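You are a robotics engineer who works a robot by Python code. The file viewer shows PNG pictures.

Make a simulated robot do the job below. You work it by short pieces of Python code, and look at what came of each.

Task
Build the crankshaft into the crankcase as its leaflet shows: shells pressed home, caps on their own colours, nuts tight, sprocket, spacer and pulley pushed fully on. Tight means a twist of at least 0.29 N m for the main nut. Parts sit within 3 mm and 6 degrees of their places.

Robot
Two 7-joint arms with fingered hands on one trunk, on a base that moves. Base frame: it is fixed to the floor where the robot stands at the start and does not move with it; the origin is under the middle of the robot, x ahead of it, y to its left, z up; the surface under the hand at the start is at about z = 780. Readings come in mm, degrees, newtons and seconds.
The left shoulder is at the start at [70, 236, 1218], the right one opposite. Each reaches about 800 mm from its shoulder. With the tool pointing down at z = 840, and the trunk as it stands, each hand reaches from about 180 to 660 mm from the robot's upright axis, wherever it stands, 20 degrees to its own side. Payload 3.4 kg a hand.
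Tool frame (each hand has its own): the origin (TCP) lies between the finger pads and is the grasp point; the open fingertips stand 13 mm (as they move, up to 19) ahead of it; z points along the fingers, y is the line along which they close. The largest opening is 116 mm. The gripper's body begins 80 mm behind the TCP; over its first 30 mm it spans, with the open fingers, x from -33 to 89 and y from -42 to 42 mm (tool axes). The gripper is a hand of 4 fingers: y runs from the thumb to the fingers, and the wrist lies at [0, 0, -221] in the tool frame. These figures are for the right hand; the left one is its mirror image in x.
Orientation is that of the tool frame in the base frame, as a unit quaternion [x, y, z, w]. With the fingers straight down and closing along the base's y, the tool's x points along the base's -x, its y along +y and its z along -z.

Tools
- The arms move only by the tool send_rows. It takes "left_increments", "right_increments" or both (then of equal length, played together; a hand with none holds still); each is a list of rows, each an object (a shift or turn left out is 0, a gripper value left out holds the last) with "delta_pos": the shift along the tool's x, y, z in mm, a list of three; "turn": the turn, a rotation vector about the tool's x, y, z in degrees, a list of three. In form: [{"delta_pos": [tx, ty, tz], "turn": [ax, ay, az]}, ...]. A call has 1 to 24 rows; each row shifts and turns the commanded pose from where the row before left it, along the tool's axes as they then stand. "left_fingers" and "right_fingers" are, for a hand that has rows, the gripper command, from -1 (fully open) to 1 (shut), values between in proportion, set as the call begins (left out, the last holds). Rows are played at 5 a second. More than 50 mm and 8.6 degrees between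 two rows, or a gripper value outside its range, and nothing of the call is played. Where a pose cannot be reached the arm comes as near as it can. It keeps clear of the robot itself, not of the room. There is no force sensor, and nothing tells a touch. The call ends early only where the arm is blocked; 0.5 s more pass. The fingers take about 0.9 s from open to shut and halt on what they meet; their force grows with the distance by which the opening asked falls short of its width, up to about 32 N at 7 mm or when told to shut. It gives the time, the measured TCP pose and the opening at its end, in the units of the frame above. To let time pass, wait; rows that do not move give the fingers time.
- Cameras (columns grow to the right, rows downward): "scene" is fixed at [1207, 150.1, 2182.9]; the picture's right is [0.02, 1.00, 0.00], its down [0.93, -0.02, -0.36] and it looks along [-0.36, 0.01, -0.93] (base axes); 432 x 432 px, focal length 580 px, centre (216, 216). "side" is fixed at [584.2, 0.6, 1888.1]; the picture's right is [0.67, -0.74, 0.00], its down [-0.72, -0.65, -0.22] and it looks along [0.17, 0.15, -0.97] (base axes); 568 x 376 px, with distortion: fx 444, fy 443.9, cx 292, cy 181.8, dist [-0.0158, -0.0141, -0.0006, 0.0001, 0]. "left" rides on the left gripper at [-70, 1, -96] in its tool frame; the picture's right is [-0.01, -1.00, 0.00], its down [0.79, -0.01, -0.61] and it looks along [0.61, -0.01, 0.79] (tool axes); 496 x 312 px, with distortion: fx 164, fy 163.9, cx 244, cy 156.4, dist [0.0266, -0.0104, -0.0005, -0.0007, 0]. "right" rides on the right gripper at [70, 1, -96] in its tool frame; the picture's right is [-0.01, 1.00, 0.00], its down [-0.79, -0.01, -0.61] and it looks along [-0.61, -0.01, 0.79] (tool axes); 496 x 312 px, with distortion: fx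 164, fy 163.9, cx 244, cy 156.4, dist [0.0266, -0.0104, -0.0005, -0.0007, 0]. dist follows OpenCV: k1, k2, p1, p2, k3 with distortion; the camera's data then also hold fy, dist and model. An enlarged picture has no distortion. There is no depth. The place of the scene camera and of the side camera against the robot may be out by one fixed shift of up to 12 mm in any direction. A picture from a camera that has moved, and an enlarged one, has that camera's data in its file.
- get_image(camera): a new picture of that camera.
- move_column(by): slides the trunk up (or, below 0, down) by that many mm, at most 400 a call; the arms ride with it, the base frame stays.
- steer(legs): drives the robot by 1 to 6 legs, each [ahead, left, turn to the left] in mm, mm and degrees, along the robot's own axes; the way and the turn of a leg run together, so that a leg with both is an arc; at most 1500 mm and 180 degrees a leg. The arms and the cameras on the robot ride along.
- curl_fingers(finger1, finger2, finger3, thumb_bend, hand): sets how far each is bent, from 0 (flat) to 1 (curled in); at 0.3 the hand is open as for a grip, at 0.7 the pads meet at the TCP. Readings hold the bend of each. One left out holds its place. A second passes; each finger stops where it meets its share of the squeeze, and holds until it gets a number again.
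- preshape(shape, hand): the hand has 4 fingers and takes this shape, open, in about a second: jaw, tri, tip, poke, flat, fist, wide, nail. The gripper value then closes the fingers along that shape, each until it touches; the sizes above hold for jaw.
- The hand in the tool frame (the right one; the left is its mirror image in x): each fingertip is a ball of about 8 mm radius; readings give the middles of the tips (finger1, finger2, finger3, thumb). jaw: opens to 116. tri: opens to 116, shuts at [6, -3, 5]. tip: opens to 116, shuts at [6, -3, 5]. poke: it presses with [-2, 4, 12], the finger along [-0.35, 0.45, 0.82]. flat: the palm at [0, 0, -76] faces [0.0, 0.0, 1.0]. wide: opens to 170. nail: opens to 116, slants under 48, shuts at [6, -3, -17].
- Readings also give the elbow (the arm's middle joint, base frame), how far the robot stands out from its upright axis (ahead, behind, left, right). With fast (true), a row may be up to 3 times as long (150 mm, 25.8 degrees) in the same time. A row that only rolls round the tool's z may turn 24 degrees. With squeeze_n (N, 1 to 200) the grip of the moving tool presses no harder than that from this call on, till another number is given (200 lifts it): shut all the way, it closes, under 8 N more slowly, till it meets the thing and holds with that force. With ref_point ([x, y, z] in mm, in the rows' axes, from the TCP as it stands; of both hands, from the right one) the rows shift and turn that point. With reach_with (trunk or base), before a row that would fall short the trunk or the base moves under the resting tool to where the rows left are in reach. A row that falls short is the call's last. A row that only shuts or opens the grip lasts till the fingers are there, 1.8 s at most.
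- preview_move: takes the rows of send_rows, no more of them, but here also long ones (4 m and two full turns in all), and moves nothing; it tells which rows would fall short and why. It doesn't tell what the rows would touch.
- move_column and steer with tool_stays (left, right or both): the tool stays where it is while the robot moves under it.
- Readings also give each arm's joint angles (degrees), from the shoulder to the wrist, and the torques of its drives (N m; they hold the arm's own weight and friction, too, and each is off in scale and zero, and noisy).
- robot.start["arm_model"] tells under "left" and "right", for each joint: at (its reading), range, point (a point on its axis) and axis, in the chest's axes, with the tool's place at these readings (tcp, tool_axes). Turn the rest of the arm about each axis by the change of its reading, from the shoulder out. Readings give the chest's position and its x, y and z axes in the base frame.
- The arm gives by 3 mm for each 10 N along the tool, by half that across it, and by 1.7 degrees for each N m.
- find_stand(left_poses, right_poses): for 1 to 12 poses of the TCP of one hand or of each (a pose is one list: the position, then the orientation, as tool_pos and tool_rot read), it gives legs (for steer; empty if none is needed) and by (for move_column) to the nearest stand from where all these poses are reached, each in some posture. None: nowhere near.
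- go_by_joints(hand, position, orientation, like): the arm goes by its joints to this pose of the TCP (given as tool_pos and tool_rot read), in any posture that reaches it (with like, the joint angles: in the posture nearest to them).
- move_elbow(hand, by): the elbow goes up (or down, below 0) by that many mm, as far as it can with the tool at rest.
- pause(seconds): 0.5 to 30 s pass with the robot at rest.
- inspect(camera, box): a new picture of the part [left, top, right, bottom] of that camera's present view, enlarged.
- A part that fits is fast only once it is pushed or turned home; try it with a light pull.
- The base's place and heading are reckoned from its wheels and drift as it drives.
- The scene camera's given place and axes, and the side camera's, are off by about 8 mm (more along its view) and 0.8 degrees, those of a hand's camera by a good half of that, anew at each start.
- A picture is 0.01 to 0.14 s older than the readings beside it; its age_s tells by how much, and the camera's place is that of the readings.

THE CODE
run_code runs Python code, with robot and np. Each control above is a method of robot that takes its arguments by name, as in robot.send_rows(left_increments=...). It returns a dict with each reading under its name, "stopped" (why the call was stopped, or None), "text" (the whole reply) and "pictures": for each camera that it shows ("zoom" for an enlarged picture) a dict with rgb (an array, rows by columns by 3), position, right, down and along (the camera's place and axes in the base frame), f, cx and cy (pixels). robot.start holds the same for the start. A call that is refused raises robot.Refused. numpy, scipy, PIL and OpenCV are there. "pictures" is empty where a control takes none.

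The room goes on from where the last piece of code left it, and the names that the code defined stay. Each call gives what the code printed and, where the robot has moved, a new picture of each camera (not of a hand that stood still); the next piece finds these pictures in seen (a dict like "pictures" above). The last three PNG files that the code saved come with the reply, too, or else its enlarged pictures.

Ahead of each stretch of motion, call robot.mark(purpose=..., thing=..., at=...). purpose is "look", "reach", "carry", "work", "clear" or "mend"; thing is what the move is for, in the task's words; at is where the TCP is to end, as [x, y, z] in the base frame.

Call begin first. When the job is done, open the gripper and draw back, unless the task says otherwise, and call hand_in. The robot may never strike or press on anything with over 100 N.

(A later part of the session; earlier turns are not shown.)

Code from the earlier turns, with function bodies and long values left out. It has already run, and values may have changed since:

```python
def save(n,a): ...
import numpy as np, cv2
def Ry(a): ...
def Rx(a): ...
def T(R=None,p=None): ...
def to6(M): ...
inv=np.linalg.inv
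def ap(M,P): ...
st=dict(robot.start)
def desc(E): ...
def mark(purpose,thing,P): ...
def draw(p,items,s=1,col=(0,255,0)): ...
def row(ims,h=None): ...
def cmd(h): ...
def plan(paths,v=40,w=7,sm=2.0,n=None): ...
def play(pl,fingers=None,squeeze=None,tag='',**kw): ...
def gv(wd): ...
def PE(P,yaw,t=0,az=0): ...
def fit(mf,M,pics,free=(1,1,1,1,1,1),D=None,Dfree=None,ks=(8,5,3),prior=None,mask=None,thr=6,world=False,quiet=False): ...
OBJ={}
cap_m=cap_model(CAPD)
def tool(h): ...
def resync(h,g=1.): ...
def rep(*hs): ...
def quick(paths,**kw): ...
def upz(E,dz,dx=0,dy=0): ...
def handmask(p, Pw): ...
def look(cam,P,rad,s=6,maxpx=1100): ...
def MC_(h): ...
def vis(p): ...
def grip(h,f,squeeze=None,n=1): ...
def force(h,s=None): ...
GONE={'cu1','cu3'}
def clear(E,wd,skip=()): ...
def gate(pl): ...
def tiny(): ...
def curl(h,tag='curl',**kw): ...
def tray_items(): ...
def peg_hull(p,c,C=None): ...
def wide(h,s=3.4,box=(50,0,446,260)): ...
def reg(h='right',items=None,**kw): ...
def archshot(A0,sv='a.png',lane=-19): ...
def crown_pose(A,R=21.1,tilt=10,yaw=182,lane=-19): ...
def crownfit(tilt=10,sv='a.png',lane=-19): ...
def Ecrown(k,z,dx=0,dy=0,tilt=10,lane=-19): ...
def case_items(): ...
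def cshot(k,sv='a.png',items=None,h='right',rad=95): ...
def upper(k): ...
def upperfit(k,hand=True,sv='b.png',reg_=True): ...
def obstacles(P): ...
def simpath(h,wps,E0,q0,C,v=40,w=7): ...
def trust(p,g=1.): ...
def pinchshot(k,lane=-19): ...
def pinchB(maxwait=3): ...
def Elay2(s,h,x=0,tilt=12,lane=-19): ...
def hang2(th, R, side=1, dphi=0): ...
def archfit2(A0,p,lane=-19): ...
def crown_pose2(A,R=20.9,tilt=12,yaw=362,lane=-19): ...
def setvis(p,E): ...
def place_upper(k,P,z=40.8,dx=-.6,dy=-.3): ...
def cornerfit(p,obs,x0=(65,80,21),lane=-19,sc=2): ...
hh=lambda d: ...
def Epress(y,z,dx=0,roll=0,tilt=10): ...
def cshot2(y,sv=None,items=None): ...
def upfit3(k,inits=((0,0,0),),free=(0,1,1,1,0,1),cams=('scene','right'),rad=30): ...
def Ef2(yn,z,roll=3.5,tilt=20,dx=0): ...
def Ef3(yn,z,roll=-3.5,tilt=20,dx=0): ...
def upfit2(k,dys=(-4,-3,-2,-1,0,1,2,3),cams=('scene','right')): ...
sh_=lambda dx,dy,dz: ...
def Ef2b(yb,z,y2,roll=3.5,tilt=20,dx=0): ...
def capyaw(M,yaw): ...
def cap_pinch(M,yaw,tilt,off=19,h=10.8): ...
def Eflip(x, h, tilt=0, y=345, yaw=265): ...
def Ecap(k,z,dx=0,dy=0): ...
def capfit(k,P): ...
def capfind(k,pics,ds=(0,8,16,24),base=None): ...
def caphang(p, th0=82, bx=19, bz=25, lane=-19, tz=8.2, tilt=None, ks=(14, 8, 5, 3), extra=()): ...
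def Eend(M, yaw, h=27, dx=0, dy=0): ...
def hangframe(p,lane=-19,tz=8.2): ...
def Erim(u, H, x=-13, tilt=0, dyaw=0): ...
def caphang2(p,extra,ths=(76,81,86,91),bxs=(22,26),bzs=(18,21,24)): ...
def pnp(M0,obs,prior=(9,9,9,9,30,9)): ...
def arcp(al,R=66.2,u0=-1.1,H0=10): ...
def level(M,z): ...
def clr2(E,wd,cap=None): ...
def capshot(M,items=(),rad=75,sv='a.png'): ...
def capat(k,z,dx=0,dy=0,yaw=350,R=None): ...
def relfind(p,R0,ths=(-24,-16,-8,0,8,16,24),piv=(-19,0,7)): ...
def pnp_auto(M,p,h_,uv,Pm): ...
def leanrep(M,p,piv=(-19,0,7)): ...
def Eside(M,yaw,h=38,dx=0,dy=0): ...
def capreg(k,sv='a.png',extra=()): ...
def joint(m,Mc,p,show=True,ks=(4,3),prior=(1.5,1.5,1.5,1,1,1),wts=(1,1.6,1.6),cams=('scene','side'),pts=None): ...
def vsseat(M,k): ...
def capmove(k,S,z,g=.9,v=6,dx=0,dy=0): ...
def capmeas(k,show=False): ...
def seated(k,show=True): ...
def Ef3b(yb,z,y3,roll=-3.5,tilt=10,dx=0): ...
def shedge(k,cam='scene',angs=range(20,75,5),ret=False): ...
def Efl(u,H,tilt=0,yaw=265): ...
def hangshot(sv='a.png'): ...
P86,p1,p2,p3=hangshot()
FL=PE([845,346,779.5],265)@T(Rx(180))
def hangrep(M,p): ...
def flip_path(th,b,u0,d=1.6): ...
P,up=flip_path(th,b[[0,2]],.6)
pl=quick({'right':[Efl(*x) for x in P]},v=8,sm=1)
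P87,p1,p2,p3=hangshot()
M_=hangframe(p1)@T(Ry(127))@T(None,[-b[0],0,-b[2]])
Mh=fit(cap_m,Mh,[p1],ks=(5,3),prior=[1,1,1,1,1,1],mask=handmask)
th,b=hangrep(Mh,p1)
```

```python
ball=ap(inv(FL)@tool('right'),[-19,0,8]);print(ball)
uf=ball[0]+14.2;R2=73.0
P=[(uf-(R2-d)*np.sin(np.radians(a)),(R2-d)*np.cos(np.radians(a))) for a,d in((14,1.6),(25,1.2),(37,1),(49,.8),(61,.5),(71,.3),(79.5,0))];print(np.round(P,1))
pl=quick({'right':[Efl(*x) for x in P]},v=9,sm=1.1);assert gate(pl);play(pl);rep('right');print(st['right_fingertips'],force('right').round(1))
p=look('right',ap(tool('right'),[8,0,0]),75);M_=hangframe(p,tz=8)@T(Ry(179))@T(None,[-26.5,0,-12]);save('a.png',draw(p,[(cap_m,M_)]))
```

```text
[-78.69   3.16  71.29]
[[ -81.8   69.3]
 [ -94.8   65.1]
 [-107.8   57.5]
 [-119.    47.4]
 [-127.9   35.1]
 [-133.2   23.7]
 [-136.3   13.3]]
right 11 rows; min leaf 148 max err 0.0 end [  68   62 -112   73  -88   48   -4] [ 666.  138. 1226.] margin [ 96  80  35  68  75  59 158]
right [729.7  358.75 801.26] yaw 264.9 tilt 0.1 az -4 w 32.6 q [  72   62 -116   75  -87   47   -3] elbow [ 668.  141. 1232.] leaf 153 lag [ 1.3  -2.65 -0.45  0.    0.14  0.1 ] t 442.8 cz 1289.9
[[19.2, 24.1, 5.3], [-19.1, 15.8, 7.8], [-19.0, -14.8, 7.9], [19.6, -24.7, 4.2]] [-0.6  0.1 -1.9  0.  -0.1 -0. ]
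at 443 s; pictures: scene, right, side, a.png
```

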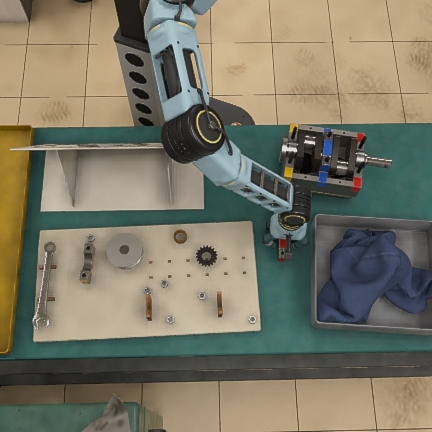

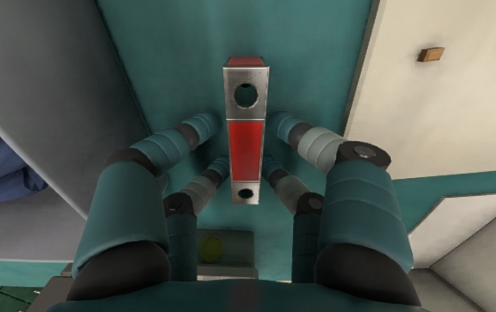

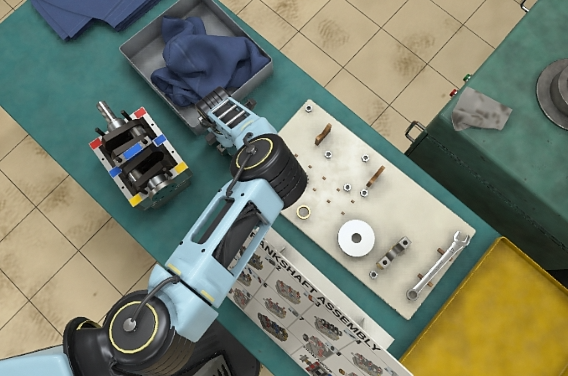

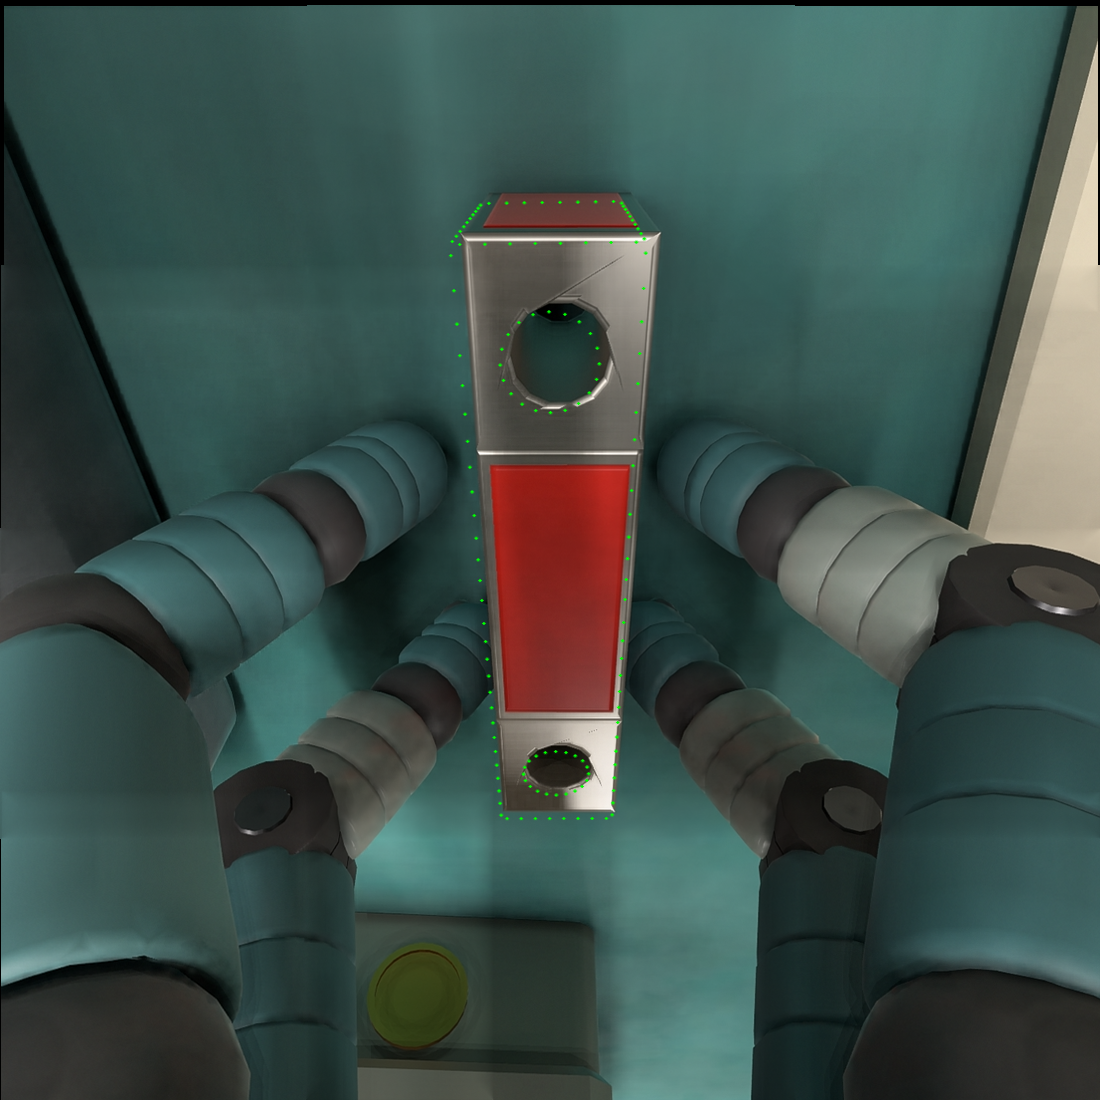

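```python
Mh=fit(cap_m,M_,[p],ks=(14,9,5,3),prior=[3,3,3,1,2,1],mask=handmask);CAPU=level(Mh,779.5);print(to6(Mh))
Ec=cmd('right');Rr=inv(vis(p))@CAPU;print(Rr[:3,3])
G=Ec@T(None,Rr[:3,3]-[0,0,37.0])
mark('reach','red cap',G[:3,3])
pl=plan({'right':[G]},v=7,sm=.8);pl['right']=[Ec,Ec]+pl['right'];play(pl,{'right':gv(34)})
p,Mr=capshot(CAPU);print(st['right_fingertips'])
```

```text
fit [-0.82  0.41 -0.81 -0.53  0.91 -0.27] sd [0.33 0.9  0.31 1.45 0.34 0.1 ] n [42] med [0.48]
[737.75 357.62 779.93   0.11  -0.8  174.63]
[ 8.06  0.41 21.78]
  fit [ 0.77  0.62 -1.23  0.03  0.09 -0.51] sd [0.36 0.3  0.36 0.48 0.36 0.12] n [27] med [0.31]
cap in tool [   1.25    0.22   37.62    1.28 -179.97    0.24]
[[18.7, 24.8, 5.1], [-18.7, 26.0, 5.0], [-19.4, -26.8, 4.9], [18.0, -25.7, 3.5]]
at 445 s; pictures: scene, right, side, a.png
```

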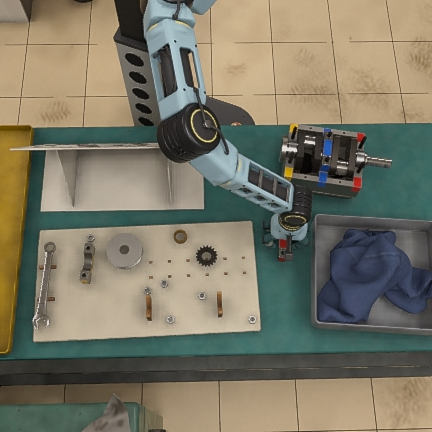

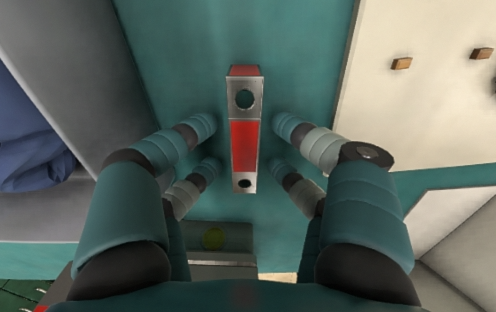

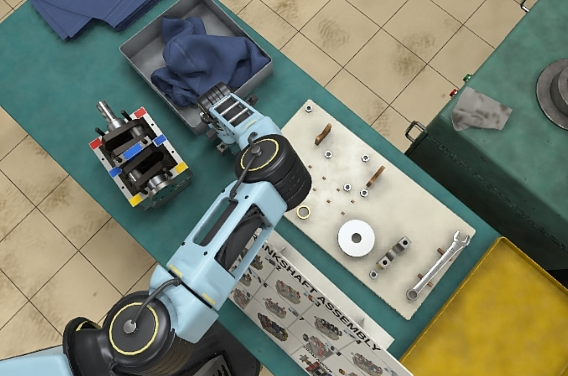

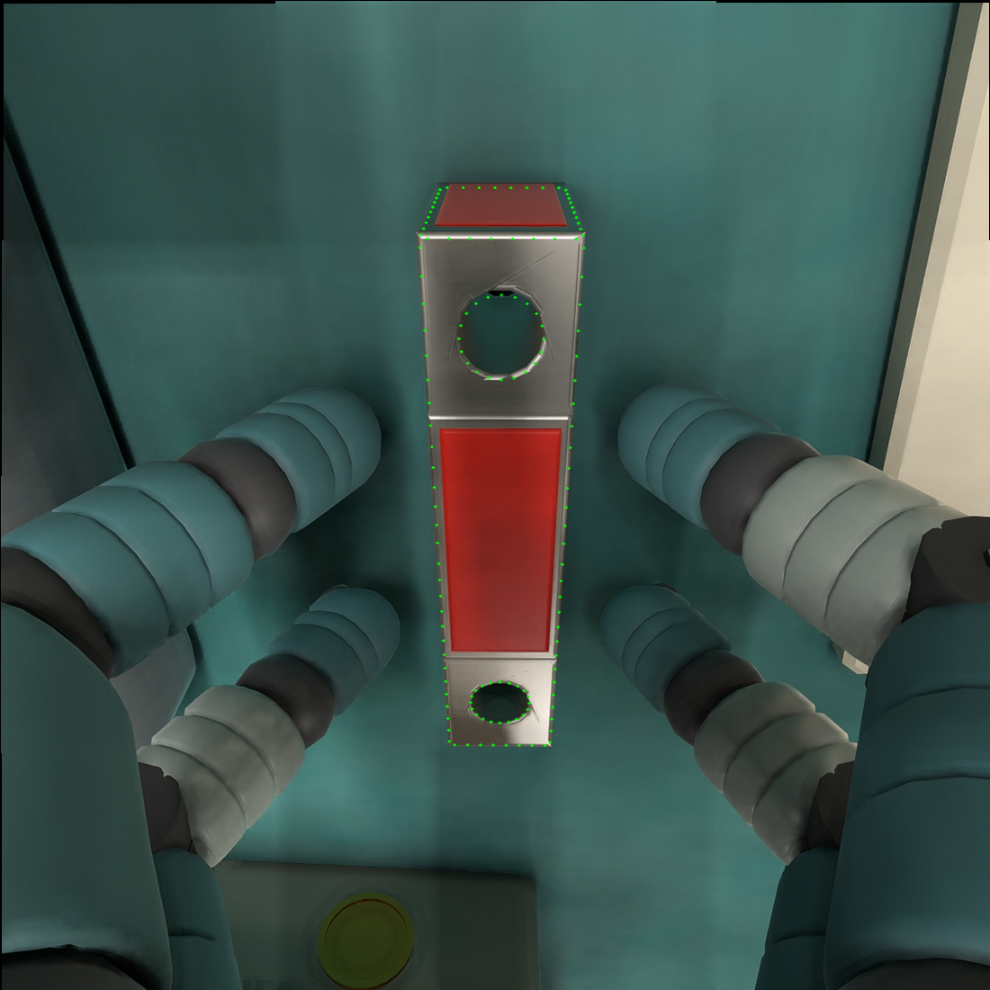

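```python
grip('right',1,squeeze=200);print(st['right_fingertips'],st['right_grip_width'])
p,Mr=capshot(CAPU,sv=None);REL=inv(vis(p))@Mr;assert REL[2,3]<38.6
resync('right',.5);Ec=cmd('right');E1=capat('r',58,yaw=260)
mark('carry','red cap',capat('r',10,yaw=260)[:3,3])
wp=[(upz(Ec,40),14),(upz(Ec,130,-10,10),28),(PE([660,460,1018],262),30),(upz(E1,16,14,-5),22),(E1,10)]
pl=quick({'right':wp},sm=2);assert gate(pl)
play(pl);rep('right');print(st['right_fingertips'])
S=capmeas('r',True)
```

```text
[[18.5, 14.6, 3.9], [-18.8, 14.6, 4.7], [-19.4, -15.6, 4.7], [18.2, -14.0, 3.2]] 16.5
  fit [-0.73  0.72 -0.01 -0.15  1.04 -0.83] sd [0.46 0.36 0.44 0.56 0.44 0.1 ] n [39] med [0.33]
cap in tool [   2.12    0.14   35.59    1.77 -178.89   -0.23]
right 21 rows; min leaf 160 max err 0.0 end [  91   38 -105   78  -85   76   26] [ 626.  256. 1286.] margin [ 75  61  31  51  73  37 146]
right [557.49 546.72 994.79] yaw 261.4 tilt 0.8 az -161 w 17.0 q [  90   39 -104   79  -87   76   27] elbow [ 626.  256. 1288.] leaf 251 lag [-2.02 -0.84 -1.05 -0.23  0.4  -0.19] t 451.7 cz 1293.9
[[18.5, 14.6, 3.9], [-18.8, 14.6, 4.7], [-19.4, -15.6, 4.7], [18.2, -14.0, 3.2]]
shot [ 0.19 -0.54 -0.07 -0.06 -0.09 -0.08] 299 0.47 pegs [] []
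cap in tool [ 2.4  -0.17 35.46] cap vs seat [-1.36  1.5  59.28  0.14 -0.48  0.2 ] lag [-1.83 -1.38 -1.12 -0.28  0.3  -0.27]
joint [ 0.14 -0.12 -0.25 -0.33 -0.24 -0.04] [94, 80, 19] case shifts [[-0.0, 0.0, -0.02], [0.0, 0.02, 0.02]]
=> cap vs seat [-1.51  1.62 59.03  0.47 -0.24  0.15] in tool [ 2.3 -0.3 35.7] F [-0.1  1.  -3.7]
at 452 s; pictures: scene, right, side, a.png, b.png
```

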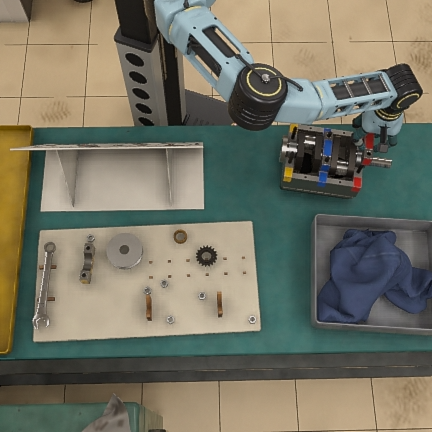

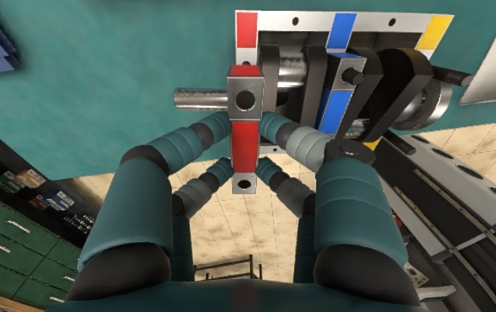

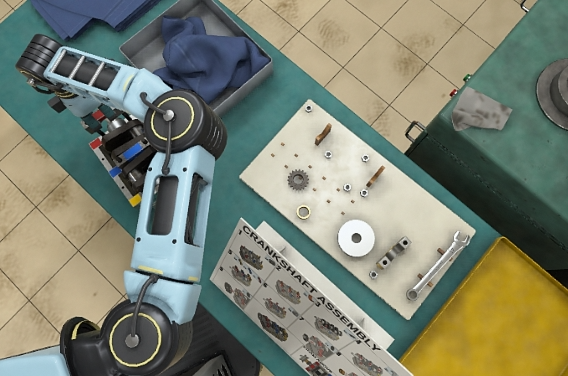

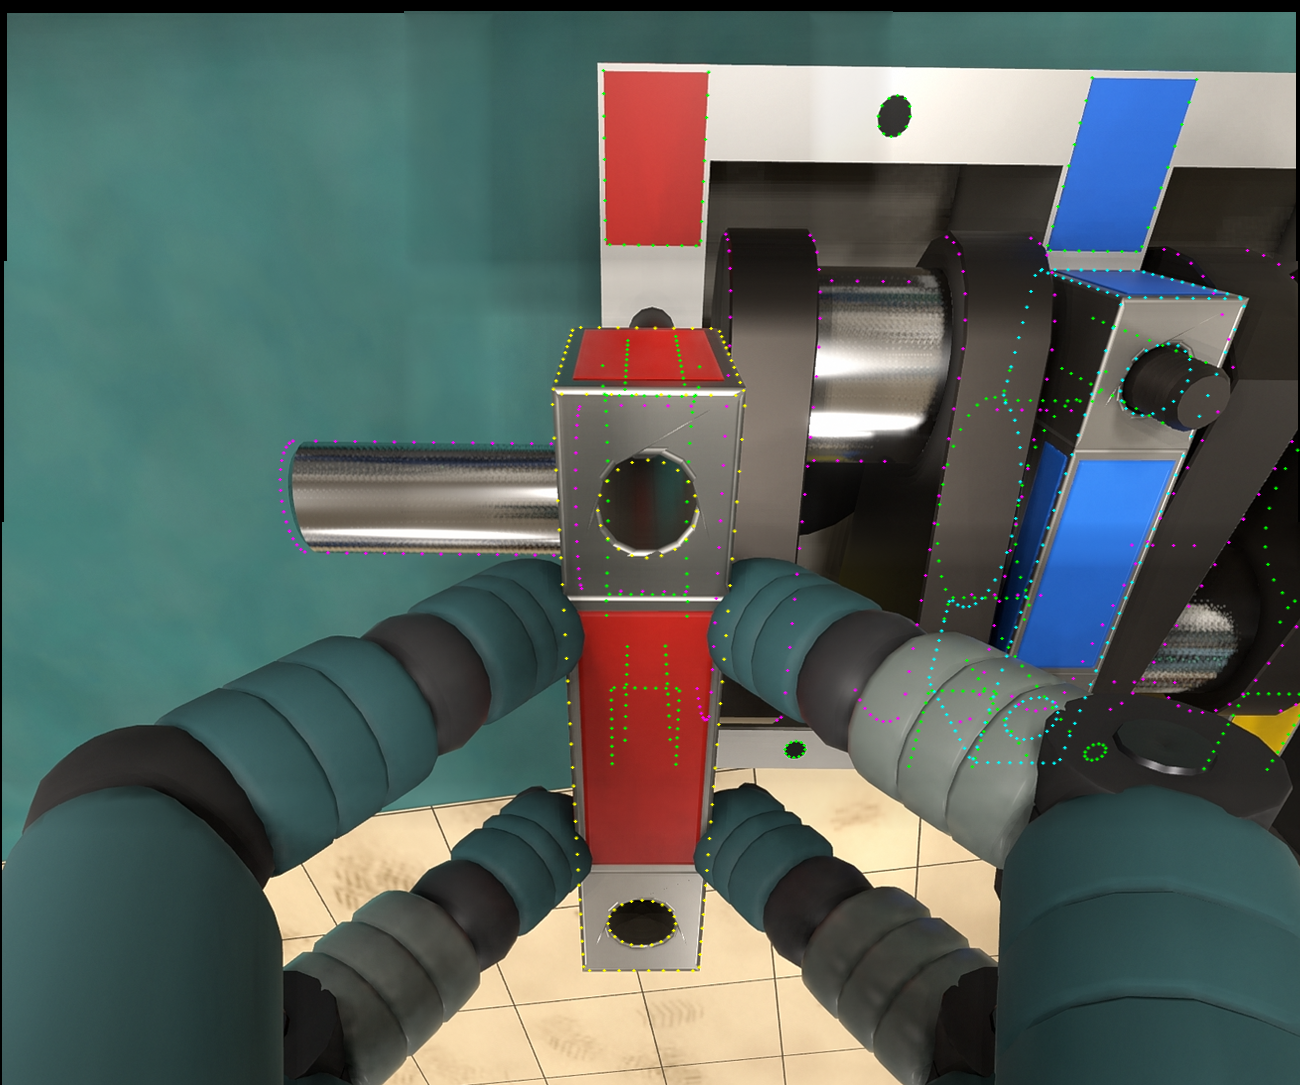

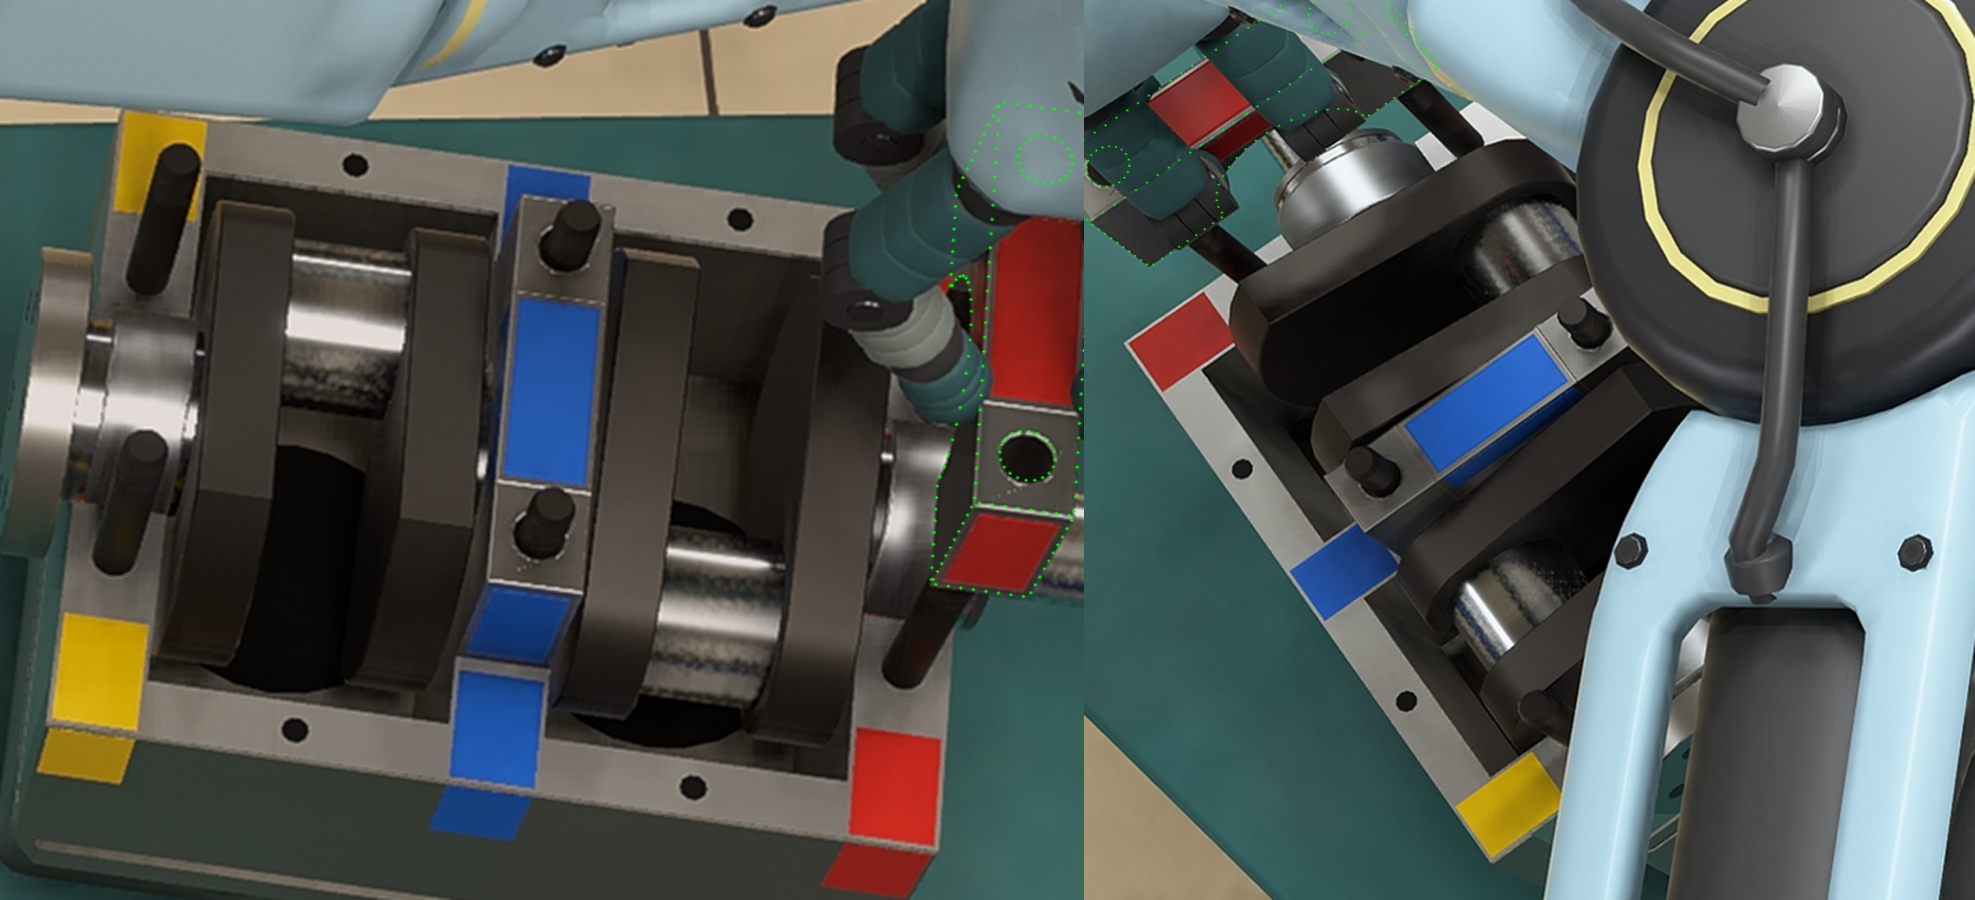

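```python
capmove('r',S,53.5,.85);S=capmeas('r')
s=to6(S)
if np.abs(s[:2]).max()>.6: capmove('r',S,52.5,.8,v=3);S=capmeas('r');s=to6(S)
assert np.abs(s[:2]).max()<.7
capmove('r',S,44,.7,v=4);S=capmeas('r');tiny()
```

```text
shot [-0.27 -0.71 -0.7  -0.02 -0.08  0.09] 287 0.39 pegs [] []
cap in tool [ 2.4  -0.18 35.47] cap vs seat [-0.25  0.18 53.58  0.08 -0.06  0.22] lag [-1.85 -1.23 -0.97  0.02  0.08 -0.43]
joint [ 0.06 -0.15 -0.14 -0.3  -0.25 -0.05] [96, 75, 28] case shifts [[-0.01, 0.01, -0.02], [0.0, 0.02, 0.01]]
=> cap vs seat [-0.31  0.33 53.44  0.38  0.2   0.17] in tool [ 2.3 -0.3 35.6] F [ 0.4  0.8 -2.4]
shot [-0.43 -0.34 -0.22  0.24 -0.02  0.1 ] 281 0.34 pegs [] []
cap in tool [ 2.15 -0.25 35.52] cap vs seat [ 0.25  0.26 44.6  -0.11 -0.32  0.04] lag [-1.49 -1.41 -1.48  0.12  0.34 -0.1 ]
joint [-0.02 -0.12 -0.01 -0.17 -0.07  0.  ] [95, 72, 22] case shifts [[0.01, 0.01, -0.03], [-0.01, 0.03, 0.0]]
=> cap vs seat [ 0.27  0.38 44.6   0.06 -0.25  0.05] in tool [ 2.2 -0.4 35.5] F [ 0.7  0.9 -2.5]
at 454 s; pictures: scene, right, side, z.png
```

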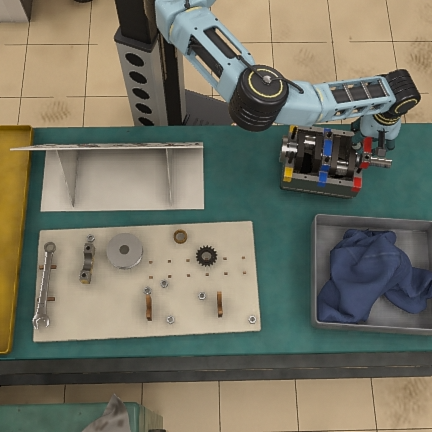

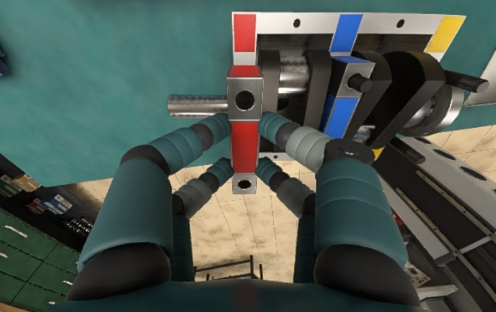

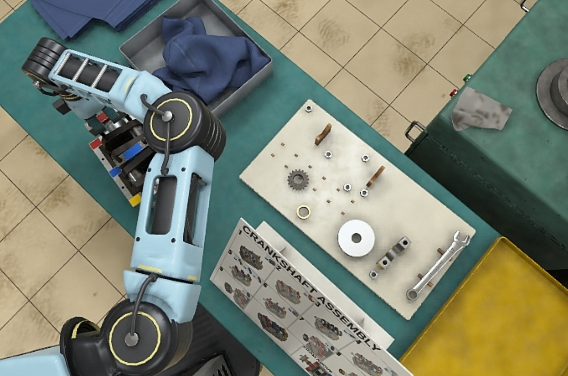

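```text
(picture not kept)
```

```python
capmove('r',S,11.3,.7,v=7);S=capmeas('r');assert S[2,3]<14
grip('right',gv(26),n=1);print(st['right_fingertips'])
p,Mj=seated('r')
```

```text
shot [-0.25 -1.23  0.07  0.12 -0.02  0.03] 237 0.31 pegs [] []
cap in tool [ 2.16 -0.3  35.39] cap vs seat [ 0.41 -0.86 11.23 -0.27 -0.3  -0.05] lag [-1.21 -0.52 -1.27  0.08  0.43 -0.16]
joint [ 0.13 -0.01 -0.3  -0.14 -0.37  0.01] [89, 70, 26] case shifts [[0.02, 0.0, -0.03], [-0.0, 0.07, 0.03]]
=> cap vs seat [ 0.28 -0.86 10.93 -0.13  0.07 -0.03] in tool [ 2.  -0.3 35.7] F [ 1.2  0.9 -1.1]
[[18.6, 19.7, 4.0], [-18.2, 17.9, 4.5], [-18.5, -18.9, 3.8], [18.3, -17.1, 4.1]]
shot [-0.14 -1.26 -0.28  0.11  0.01 -0.02] 201 0.33 pegs [] []
tips [[18.0, 63.6, 42.2], [-18.9, 64.7, 42.2], [-19.9, 101.5, 42.4], [17.0, 100.4, 41.5]] lag [-0.98 -0.09 -0.77 -0.02  0.46 -0.22]
joint [-0.09  0.07 -0.38  0.24  0.1  -0.01] [100, 75, 34] case shifts [[0.01, 0.0, -0.01], [-0.05, 0.05, 0.02]]
cap vs seat [-0.05 -0.44 -0.01 -0.03 -0.32 -0.53]
at 456 s; pictures: scene, right, side, b.png, a.png
```

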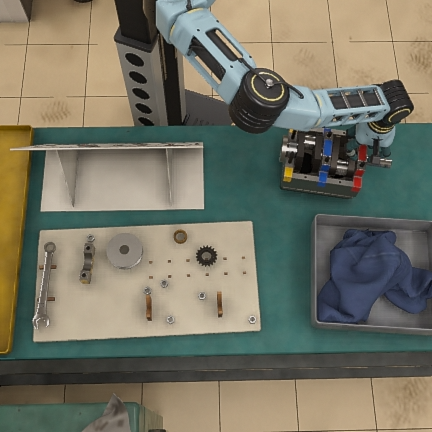

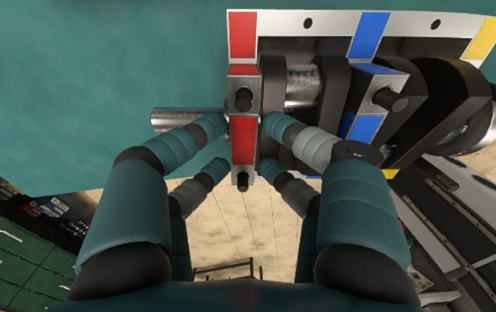

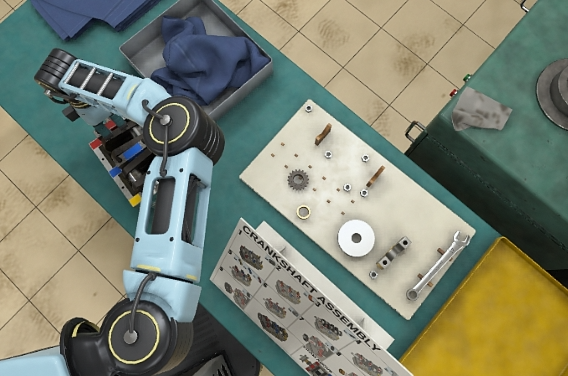

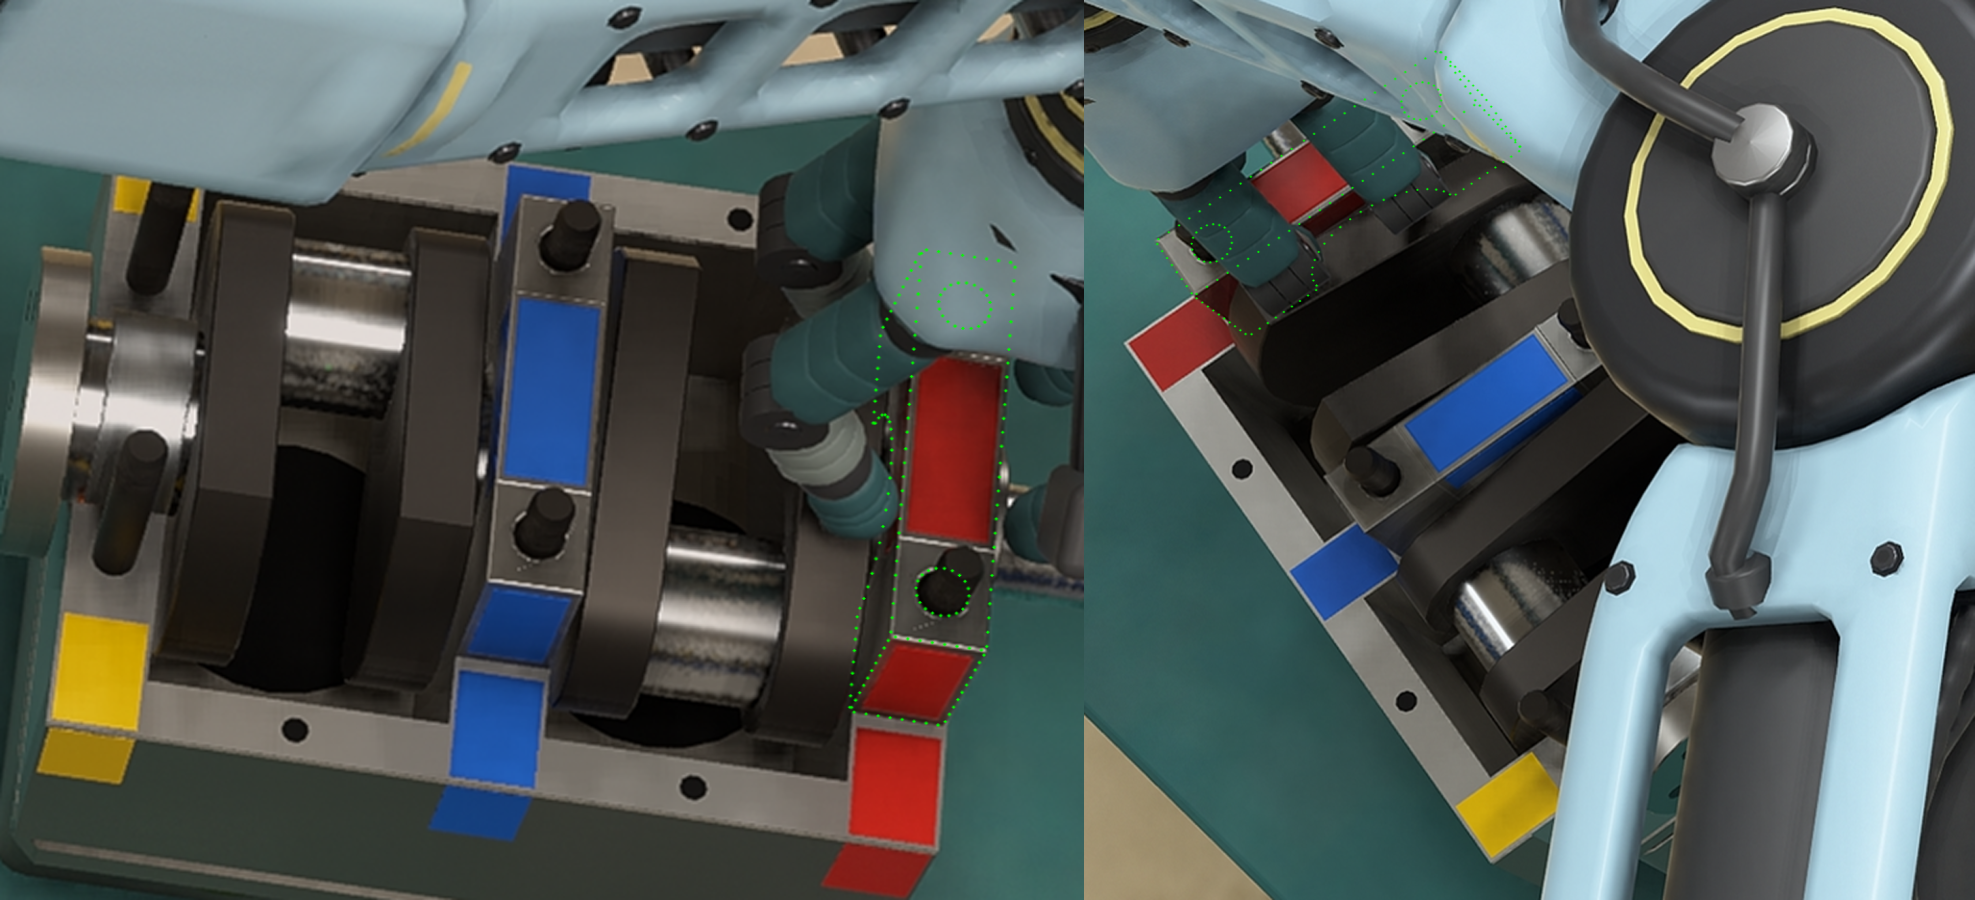

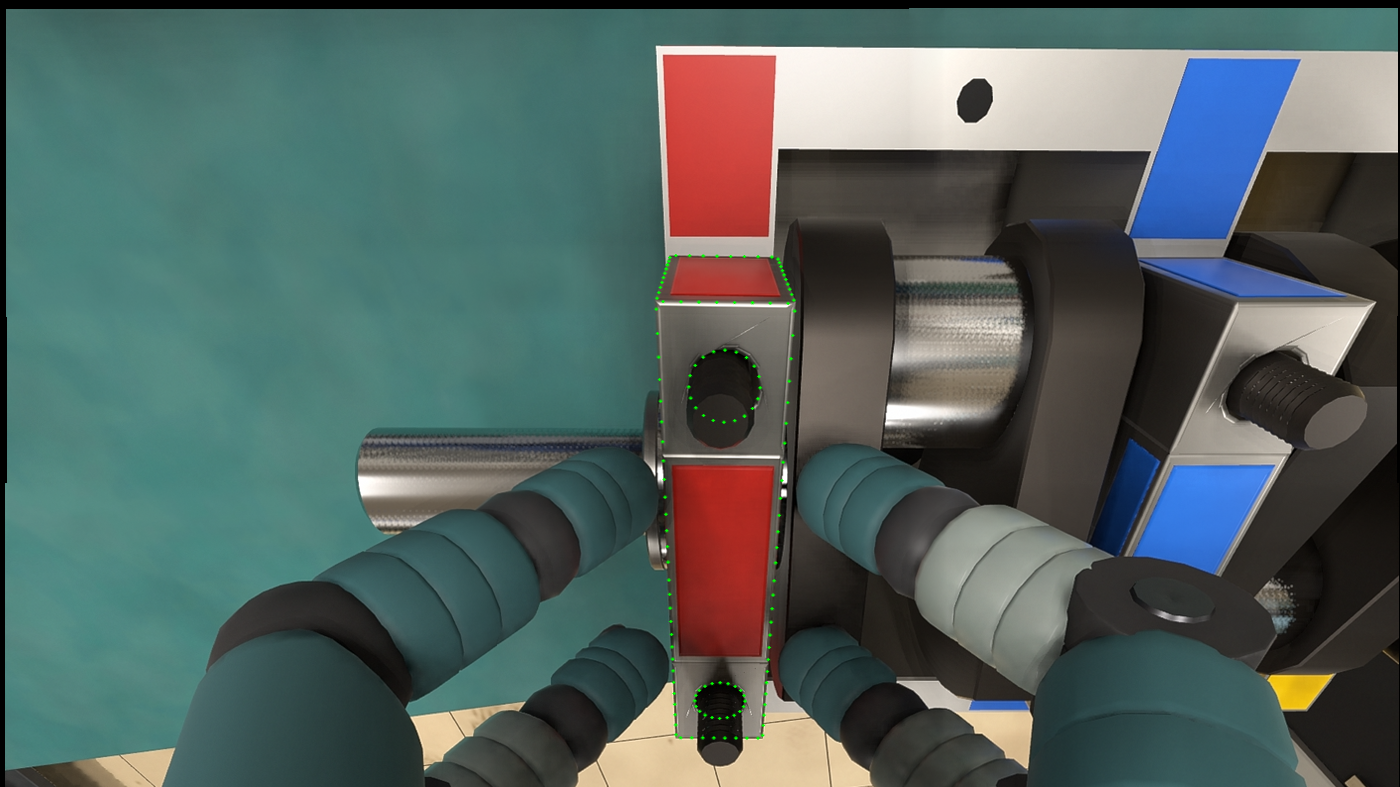

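```python
CAPS_ON=['b','r'];trust(p,.7);E0=cmd('right')
G=cap_pinch(OBJ['ycap'],265,0,off=25,h=13.2);print(desc(G),clear(G,32,skip=('ycap',)))
pl=quick({'right':[(upz(E0,25),12),(upz(E0,65,20,-10),25),(PE([760,330,1000],262,0,-8),45),(PE([830,100,930],265,0,-5),45),(upz(G,80),40),(upz(G,34),20)]});assert gate(pl)
mark('clear','red cap',upz(E0,65)[:3,3]);play({'right':pl['right'][:4]},tag='up')
mark('reach','yellow cap',G[:3,3]);play({'right':pl['right'][4:]},{'right':gv(32)},squeeze=200);rep('right');print(st['right_fingertips'])
P88=reg(ks=(18,10,6,4,3));M=capfit('ycap',P88);print(to6(inv(upz(G,34))@vis(P88)))
save('a.png',cv2.resize(draw(P88,tray_items()),None,fx=.7,fy=.7))
```

```text
[ 831.86 -130.35  808.2 ] yaw 264.7 tilt 0.0 az 0 {'tray': 3.3, 'pul': 32.4, 'spanner': 36.3}
right 26 rows; min leaf 140 max err 0.0 end [ 108  124 -140   56  -78   56  -84] [ 577. -107. 1230.] margin [62 20  7 46 71 37 88]
right [ 831.26 -129.55  840.75] yaw 265.1 tilt 0.1 az 58 w 33.9 q [ 109  126 -138   57  -81   57  -83] elbow [ 570. -110. 1228.] leaf 135 lag [-0.67 -0.74  1.45  0.11  0.06 -0.33] t 463.3 cz 1292.1
[[18.8, 24.0, 4.0], [-19.3, 23.3, 4.1], [-19.1, -24.1, 4.7], [18.3, -24.4, 3.1]]
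shot [-0.98  1.44  0.25 -0.17 -0.01  0.01] 186 0.4 pegs ['h0', 'g1'] [ 0.3 -1.3  1.   0.4]
[ 830.16 -130.91  840.49] yaw 265.1 tilt 0.1 az -55 | read [ 831.26 -129.55  840.75] yaw 265.1 tilt 0.1 az 58 | cmd [ 831.86 -130.35  842.2 ] yaw 264.7 tilt 0.0 az -104
cap change [ 0.02 -0.03 -0.   -0.   -0.    0.12]
[-1.64  0.71  1.71 -0.06  0.05 -0.33]
at 463 s; pictures: scene, right, side, a.png
```

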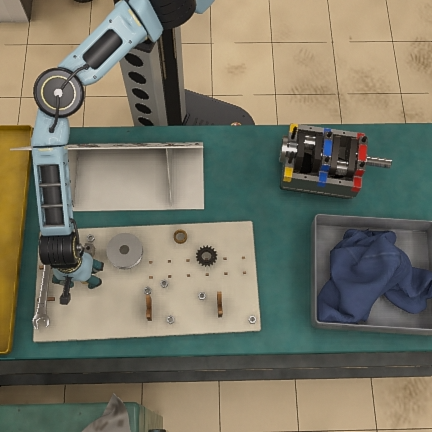

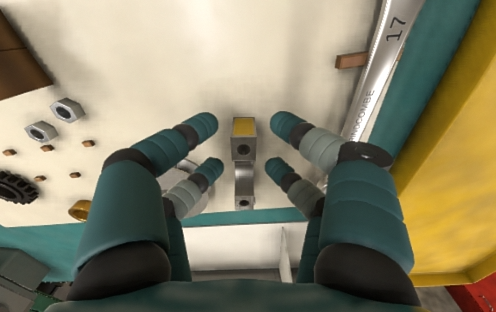

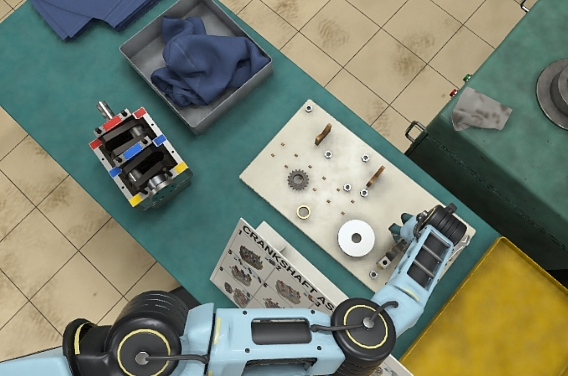

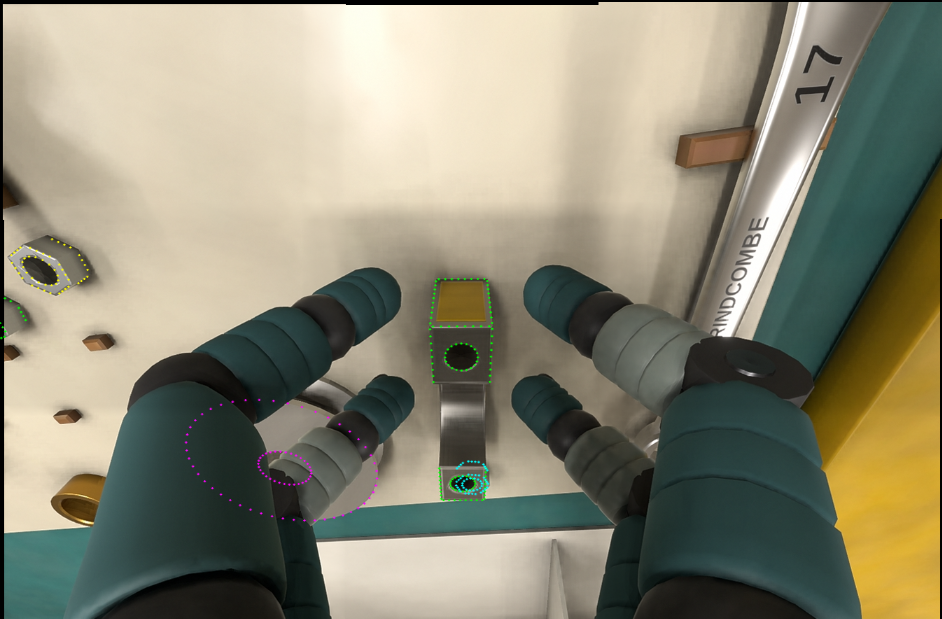

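```python
trust(P88,.6);OBJ['ycap']=M;G=cap_pinch(M,265,0,off=25,h=13.2)
pl=plan({'right':[(upz(G,10),10),(G,5)]},sm=.8);assert gate(pl);play(pl);rep('right')
P89=reg();b=ap(inv(M)@vis(P89),[-19,0,5]);print('ball',b,force('right').round(1));assert abs(b[1])<2.5 and 20<b[2]<26
curl('right',finger2=.7,finger3=.7);print(st['right_fingertips'])
E0=cmd('right');mark('carry','yellow cap',Efl(-120,20)[:3,3]);GONE.add('ycap')
arc=lambda a:E0@T(None,[72*(np.cos(np.radians(9+a))-np.cos(np.radians(9)))*.85,0,-72*(np.sin(np.radians(9+a))-np.sin(np.radians(9)))])
pl=quick({'right':[(arc(15),8),(arc(30),10),(arc(45),10),(upz(arc(50),18),12),(upz(arc(45),50),14)]},sm=1.2);assert gate(pl);play(pl);rep('right');print(st['right_fingertips'])
ball=ap(tool('right'),[-19,0,8]);p1=look('right',ball+[0,0,-25],70);save('a.png',row([p1['rgb']],800))
```

```text
right [ 832.   -129.84  808.03] yaw 264.6 tilt 0.2 az 144 w 33.9 q [ 125  128 -142   48  -91   60  -86] elbow [ 573.  -95. 1185.] leaf 104 lag [ 0.06 -0.59  0.17  0.1  -0.17  0.03] t 465.0 cz 1291.7
shot [-0.52  1.37  0.88 -0.04 -0.07  0.17] 115 0.42 pegs ['h0', 'g1'] [ 1.6 -1.  -0.4 -0. ]
[ 831.35 -131.15  807.15] yaw 264.4 tilt 0.2 az 160 | read [ 832.   -129.84  808.03] yaw 264.6 tilt 0.2 az 144 | cmd [ 831.88 -130.42  808.2 ] yaw 264.6 tilt 0.0 az -99
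ball [24.48  0.77 23.29] [ 0.5 -1.1  1.4 -0.2 -0.1  0. ]
[[18.8, 24.0, 4.0], [-19.1, 15.6, 7.3], [-18.6, -15.9, 6.7], [18.3, -24.4, 3.1]]
right 11 rows; min leaf 104 max err 0.0 end [  99  137 -119   76  -91   66  -75] [ 529. -148. 1249.] margin [47 10  6 48 72 49 87]
right [ 808.45 -127.63  906.17] yaw 264.6 tilt 0.1 az 55 w 33.8 q [ 101  138 -118   76  -93   67  -75] elbow [ 524. -144. 1246.] leaf 154 lag [ 0.88 -0.59 -0.98  0.12  0.07  0.06] t 468.7 cz 1292.7
[[18.8, 24.0, 4.0], [-18.7, 14.5, 8.0], [-19.2, -16.8, 8.4], [18.3, -24.4, 3.1]]
at 469 s; pictures: scene, right, side, a.png
```

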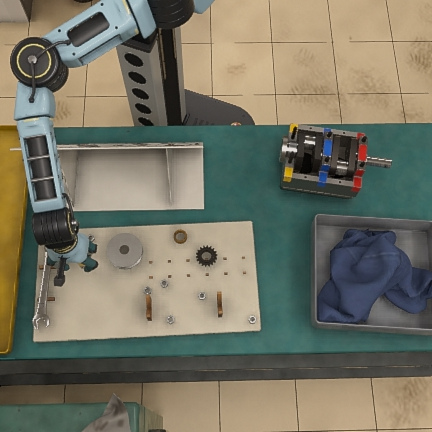

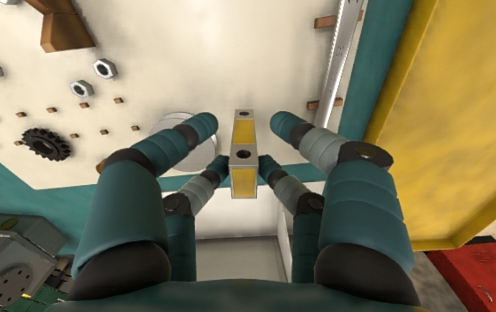

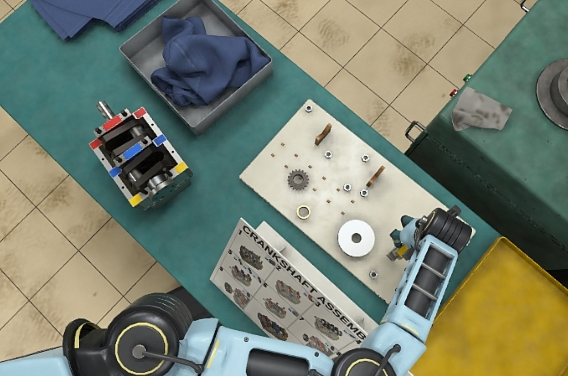

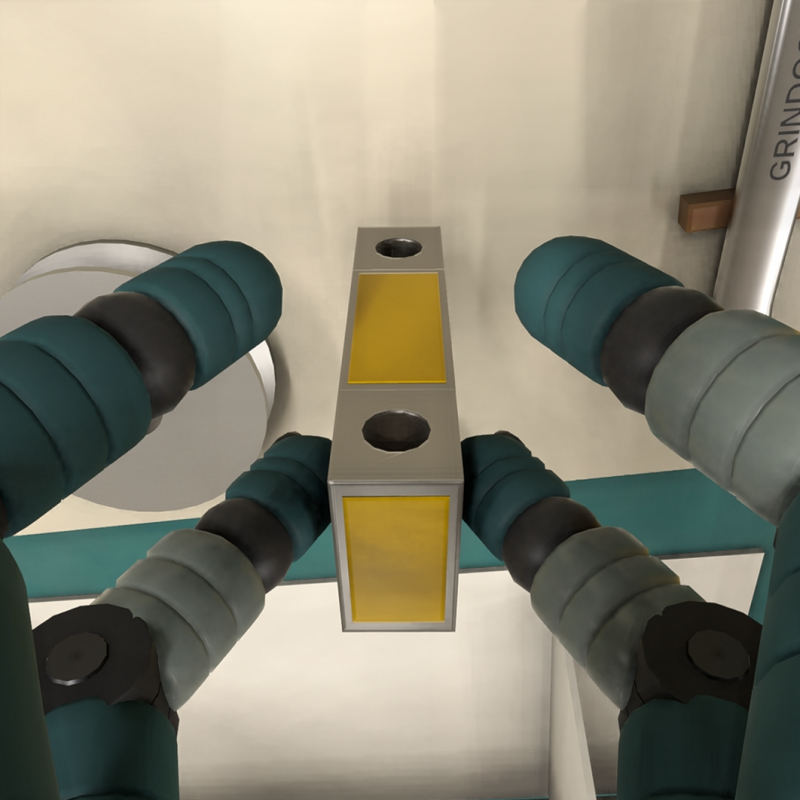

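```python
E0=cmd('right')
pl=quick({'right':[(PE([830,-60,935],265),25),(PE([835,120,935],265),38),(Efl(-15,135),32),(Efl(0,88),14)]},sm=2);assert gate(pl);play(pl);rep('right');print(st['right_fingertips'])
P90,p1,p2,p3=hangshot()
save('a.png',row([p1['rgb'],p2['rgb']],800))
```

```text
right 21 rows; min leaf 155 max err 0.0 end [  80   56 -127   42  -57   58  -39] [ 664.  169. 1246.] margin [65 10 15 40 68 44 98]
right [865.35 344.78 876.99] yaw 265.0 tilt 0.2 az 164 w 33.8 q [  79   58 -120   43  -62   59  -38] elbow [ 665.  162. 1244.] leaf 200 lag [ 1.38 -0.55 -1.49  0.04 -0.18  0.03] t 474.0 cz 1293.0
[[18.8, 24.0, 4.0], [-18.7, 14.5, 8.0], [-19.2, -16.8, 8.4], [18.3, -24.4, 3.1]]
shot [ 0.79  1.45  0.84 -0.03 -0.07  0.13] 87 0.65 pegs ['h2', 'g2', 'h3', 'h4'] [-0.8  0.3 -0.2  0.6  0.2  0.1 -1.6 -0.3]
[866.01 343.26 876.15] yaw 264.8 tilt 0.2 az 173 | read [865.35 344.78 876.99] yaw 265.0 tilt 0.2 az 164 | cmd [863.93 344.34 875.5 ] yaw 265.0 tilt 0.0 az -104
ball [ 2.14  0.85 88.73]
at 474 s; pictures: scene, right, side, a.png
```

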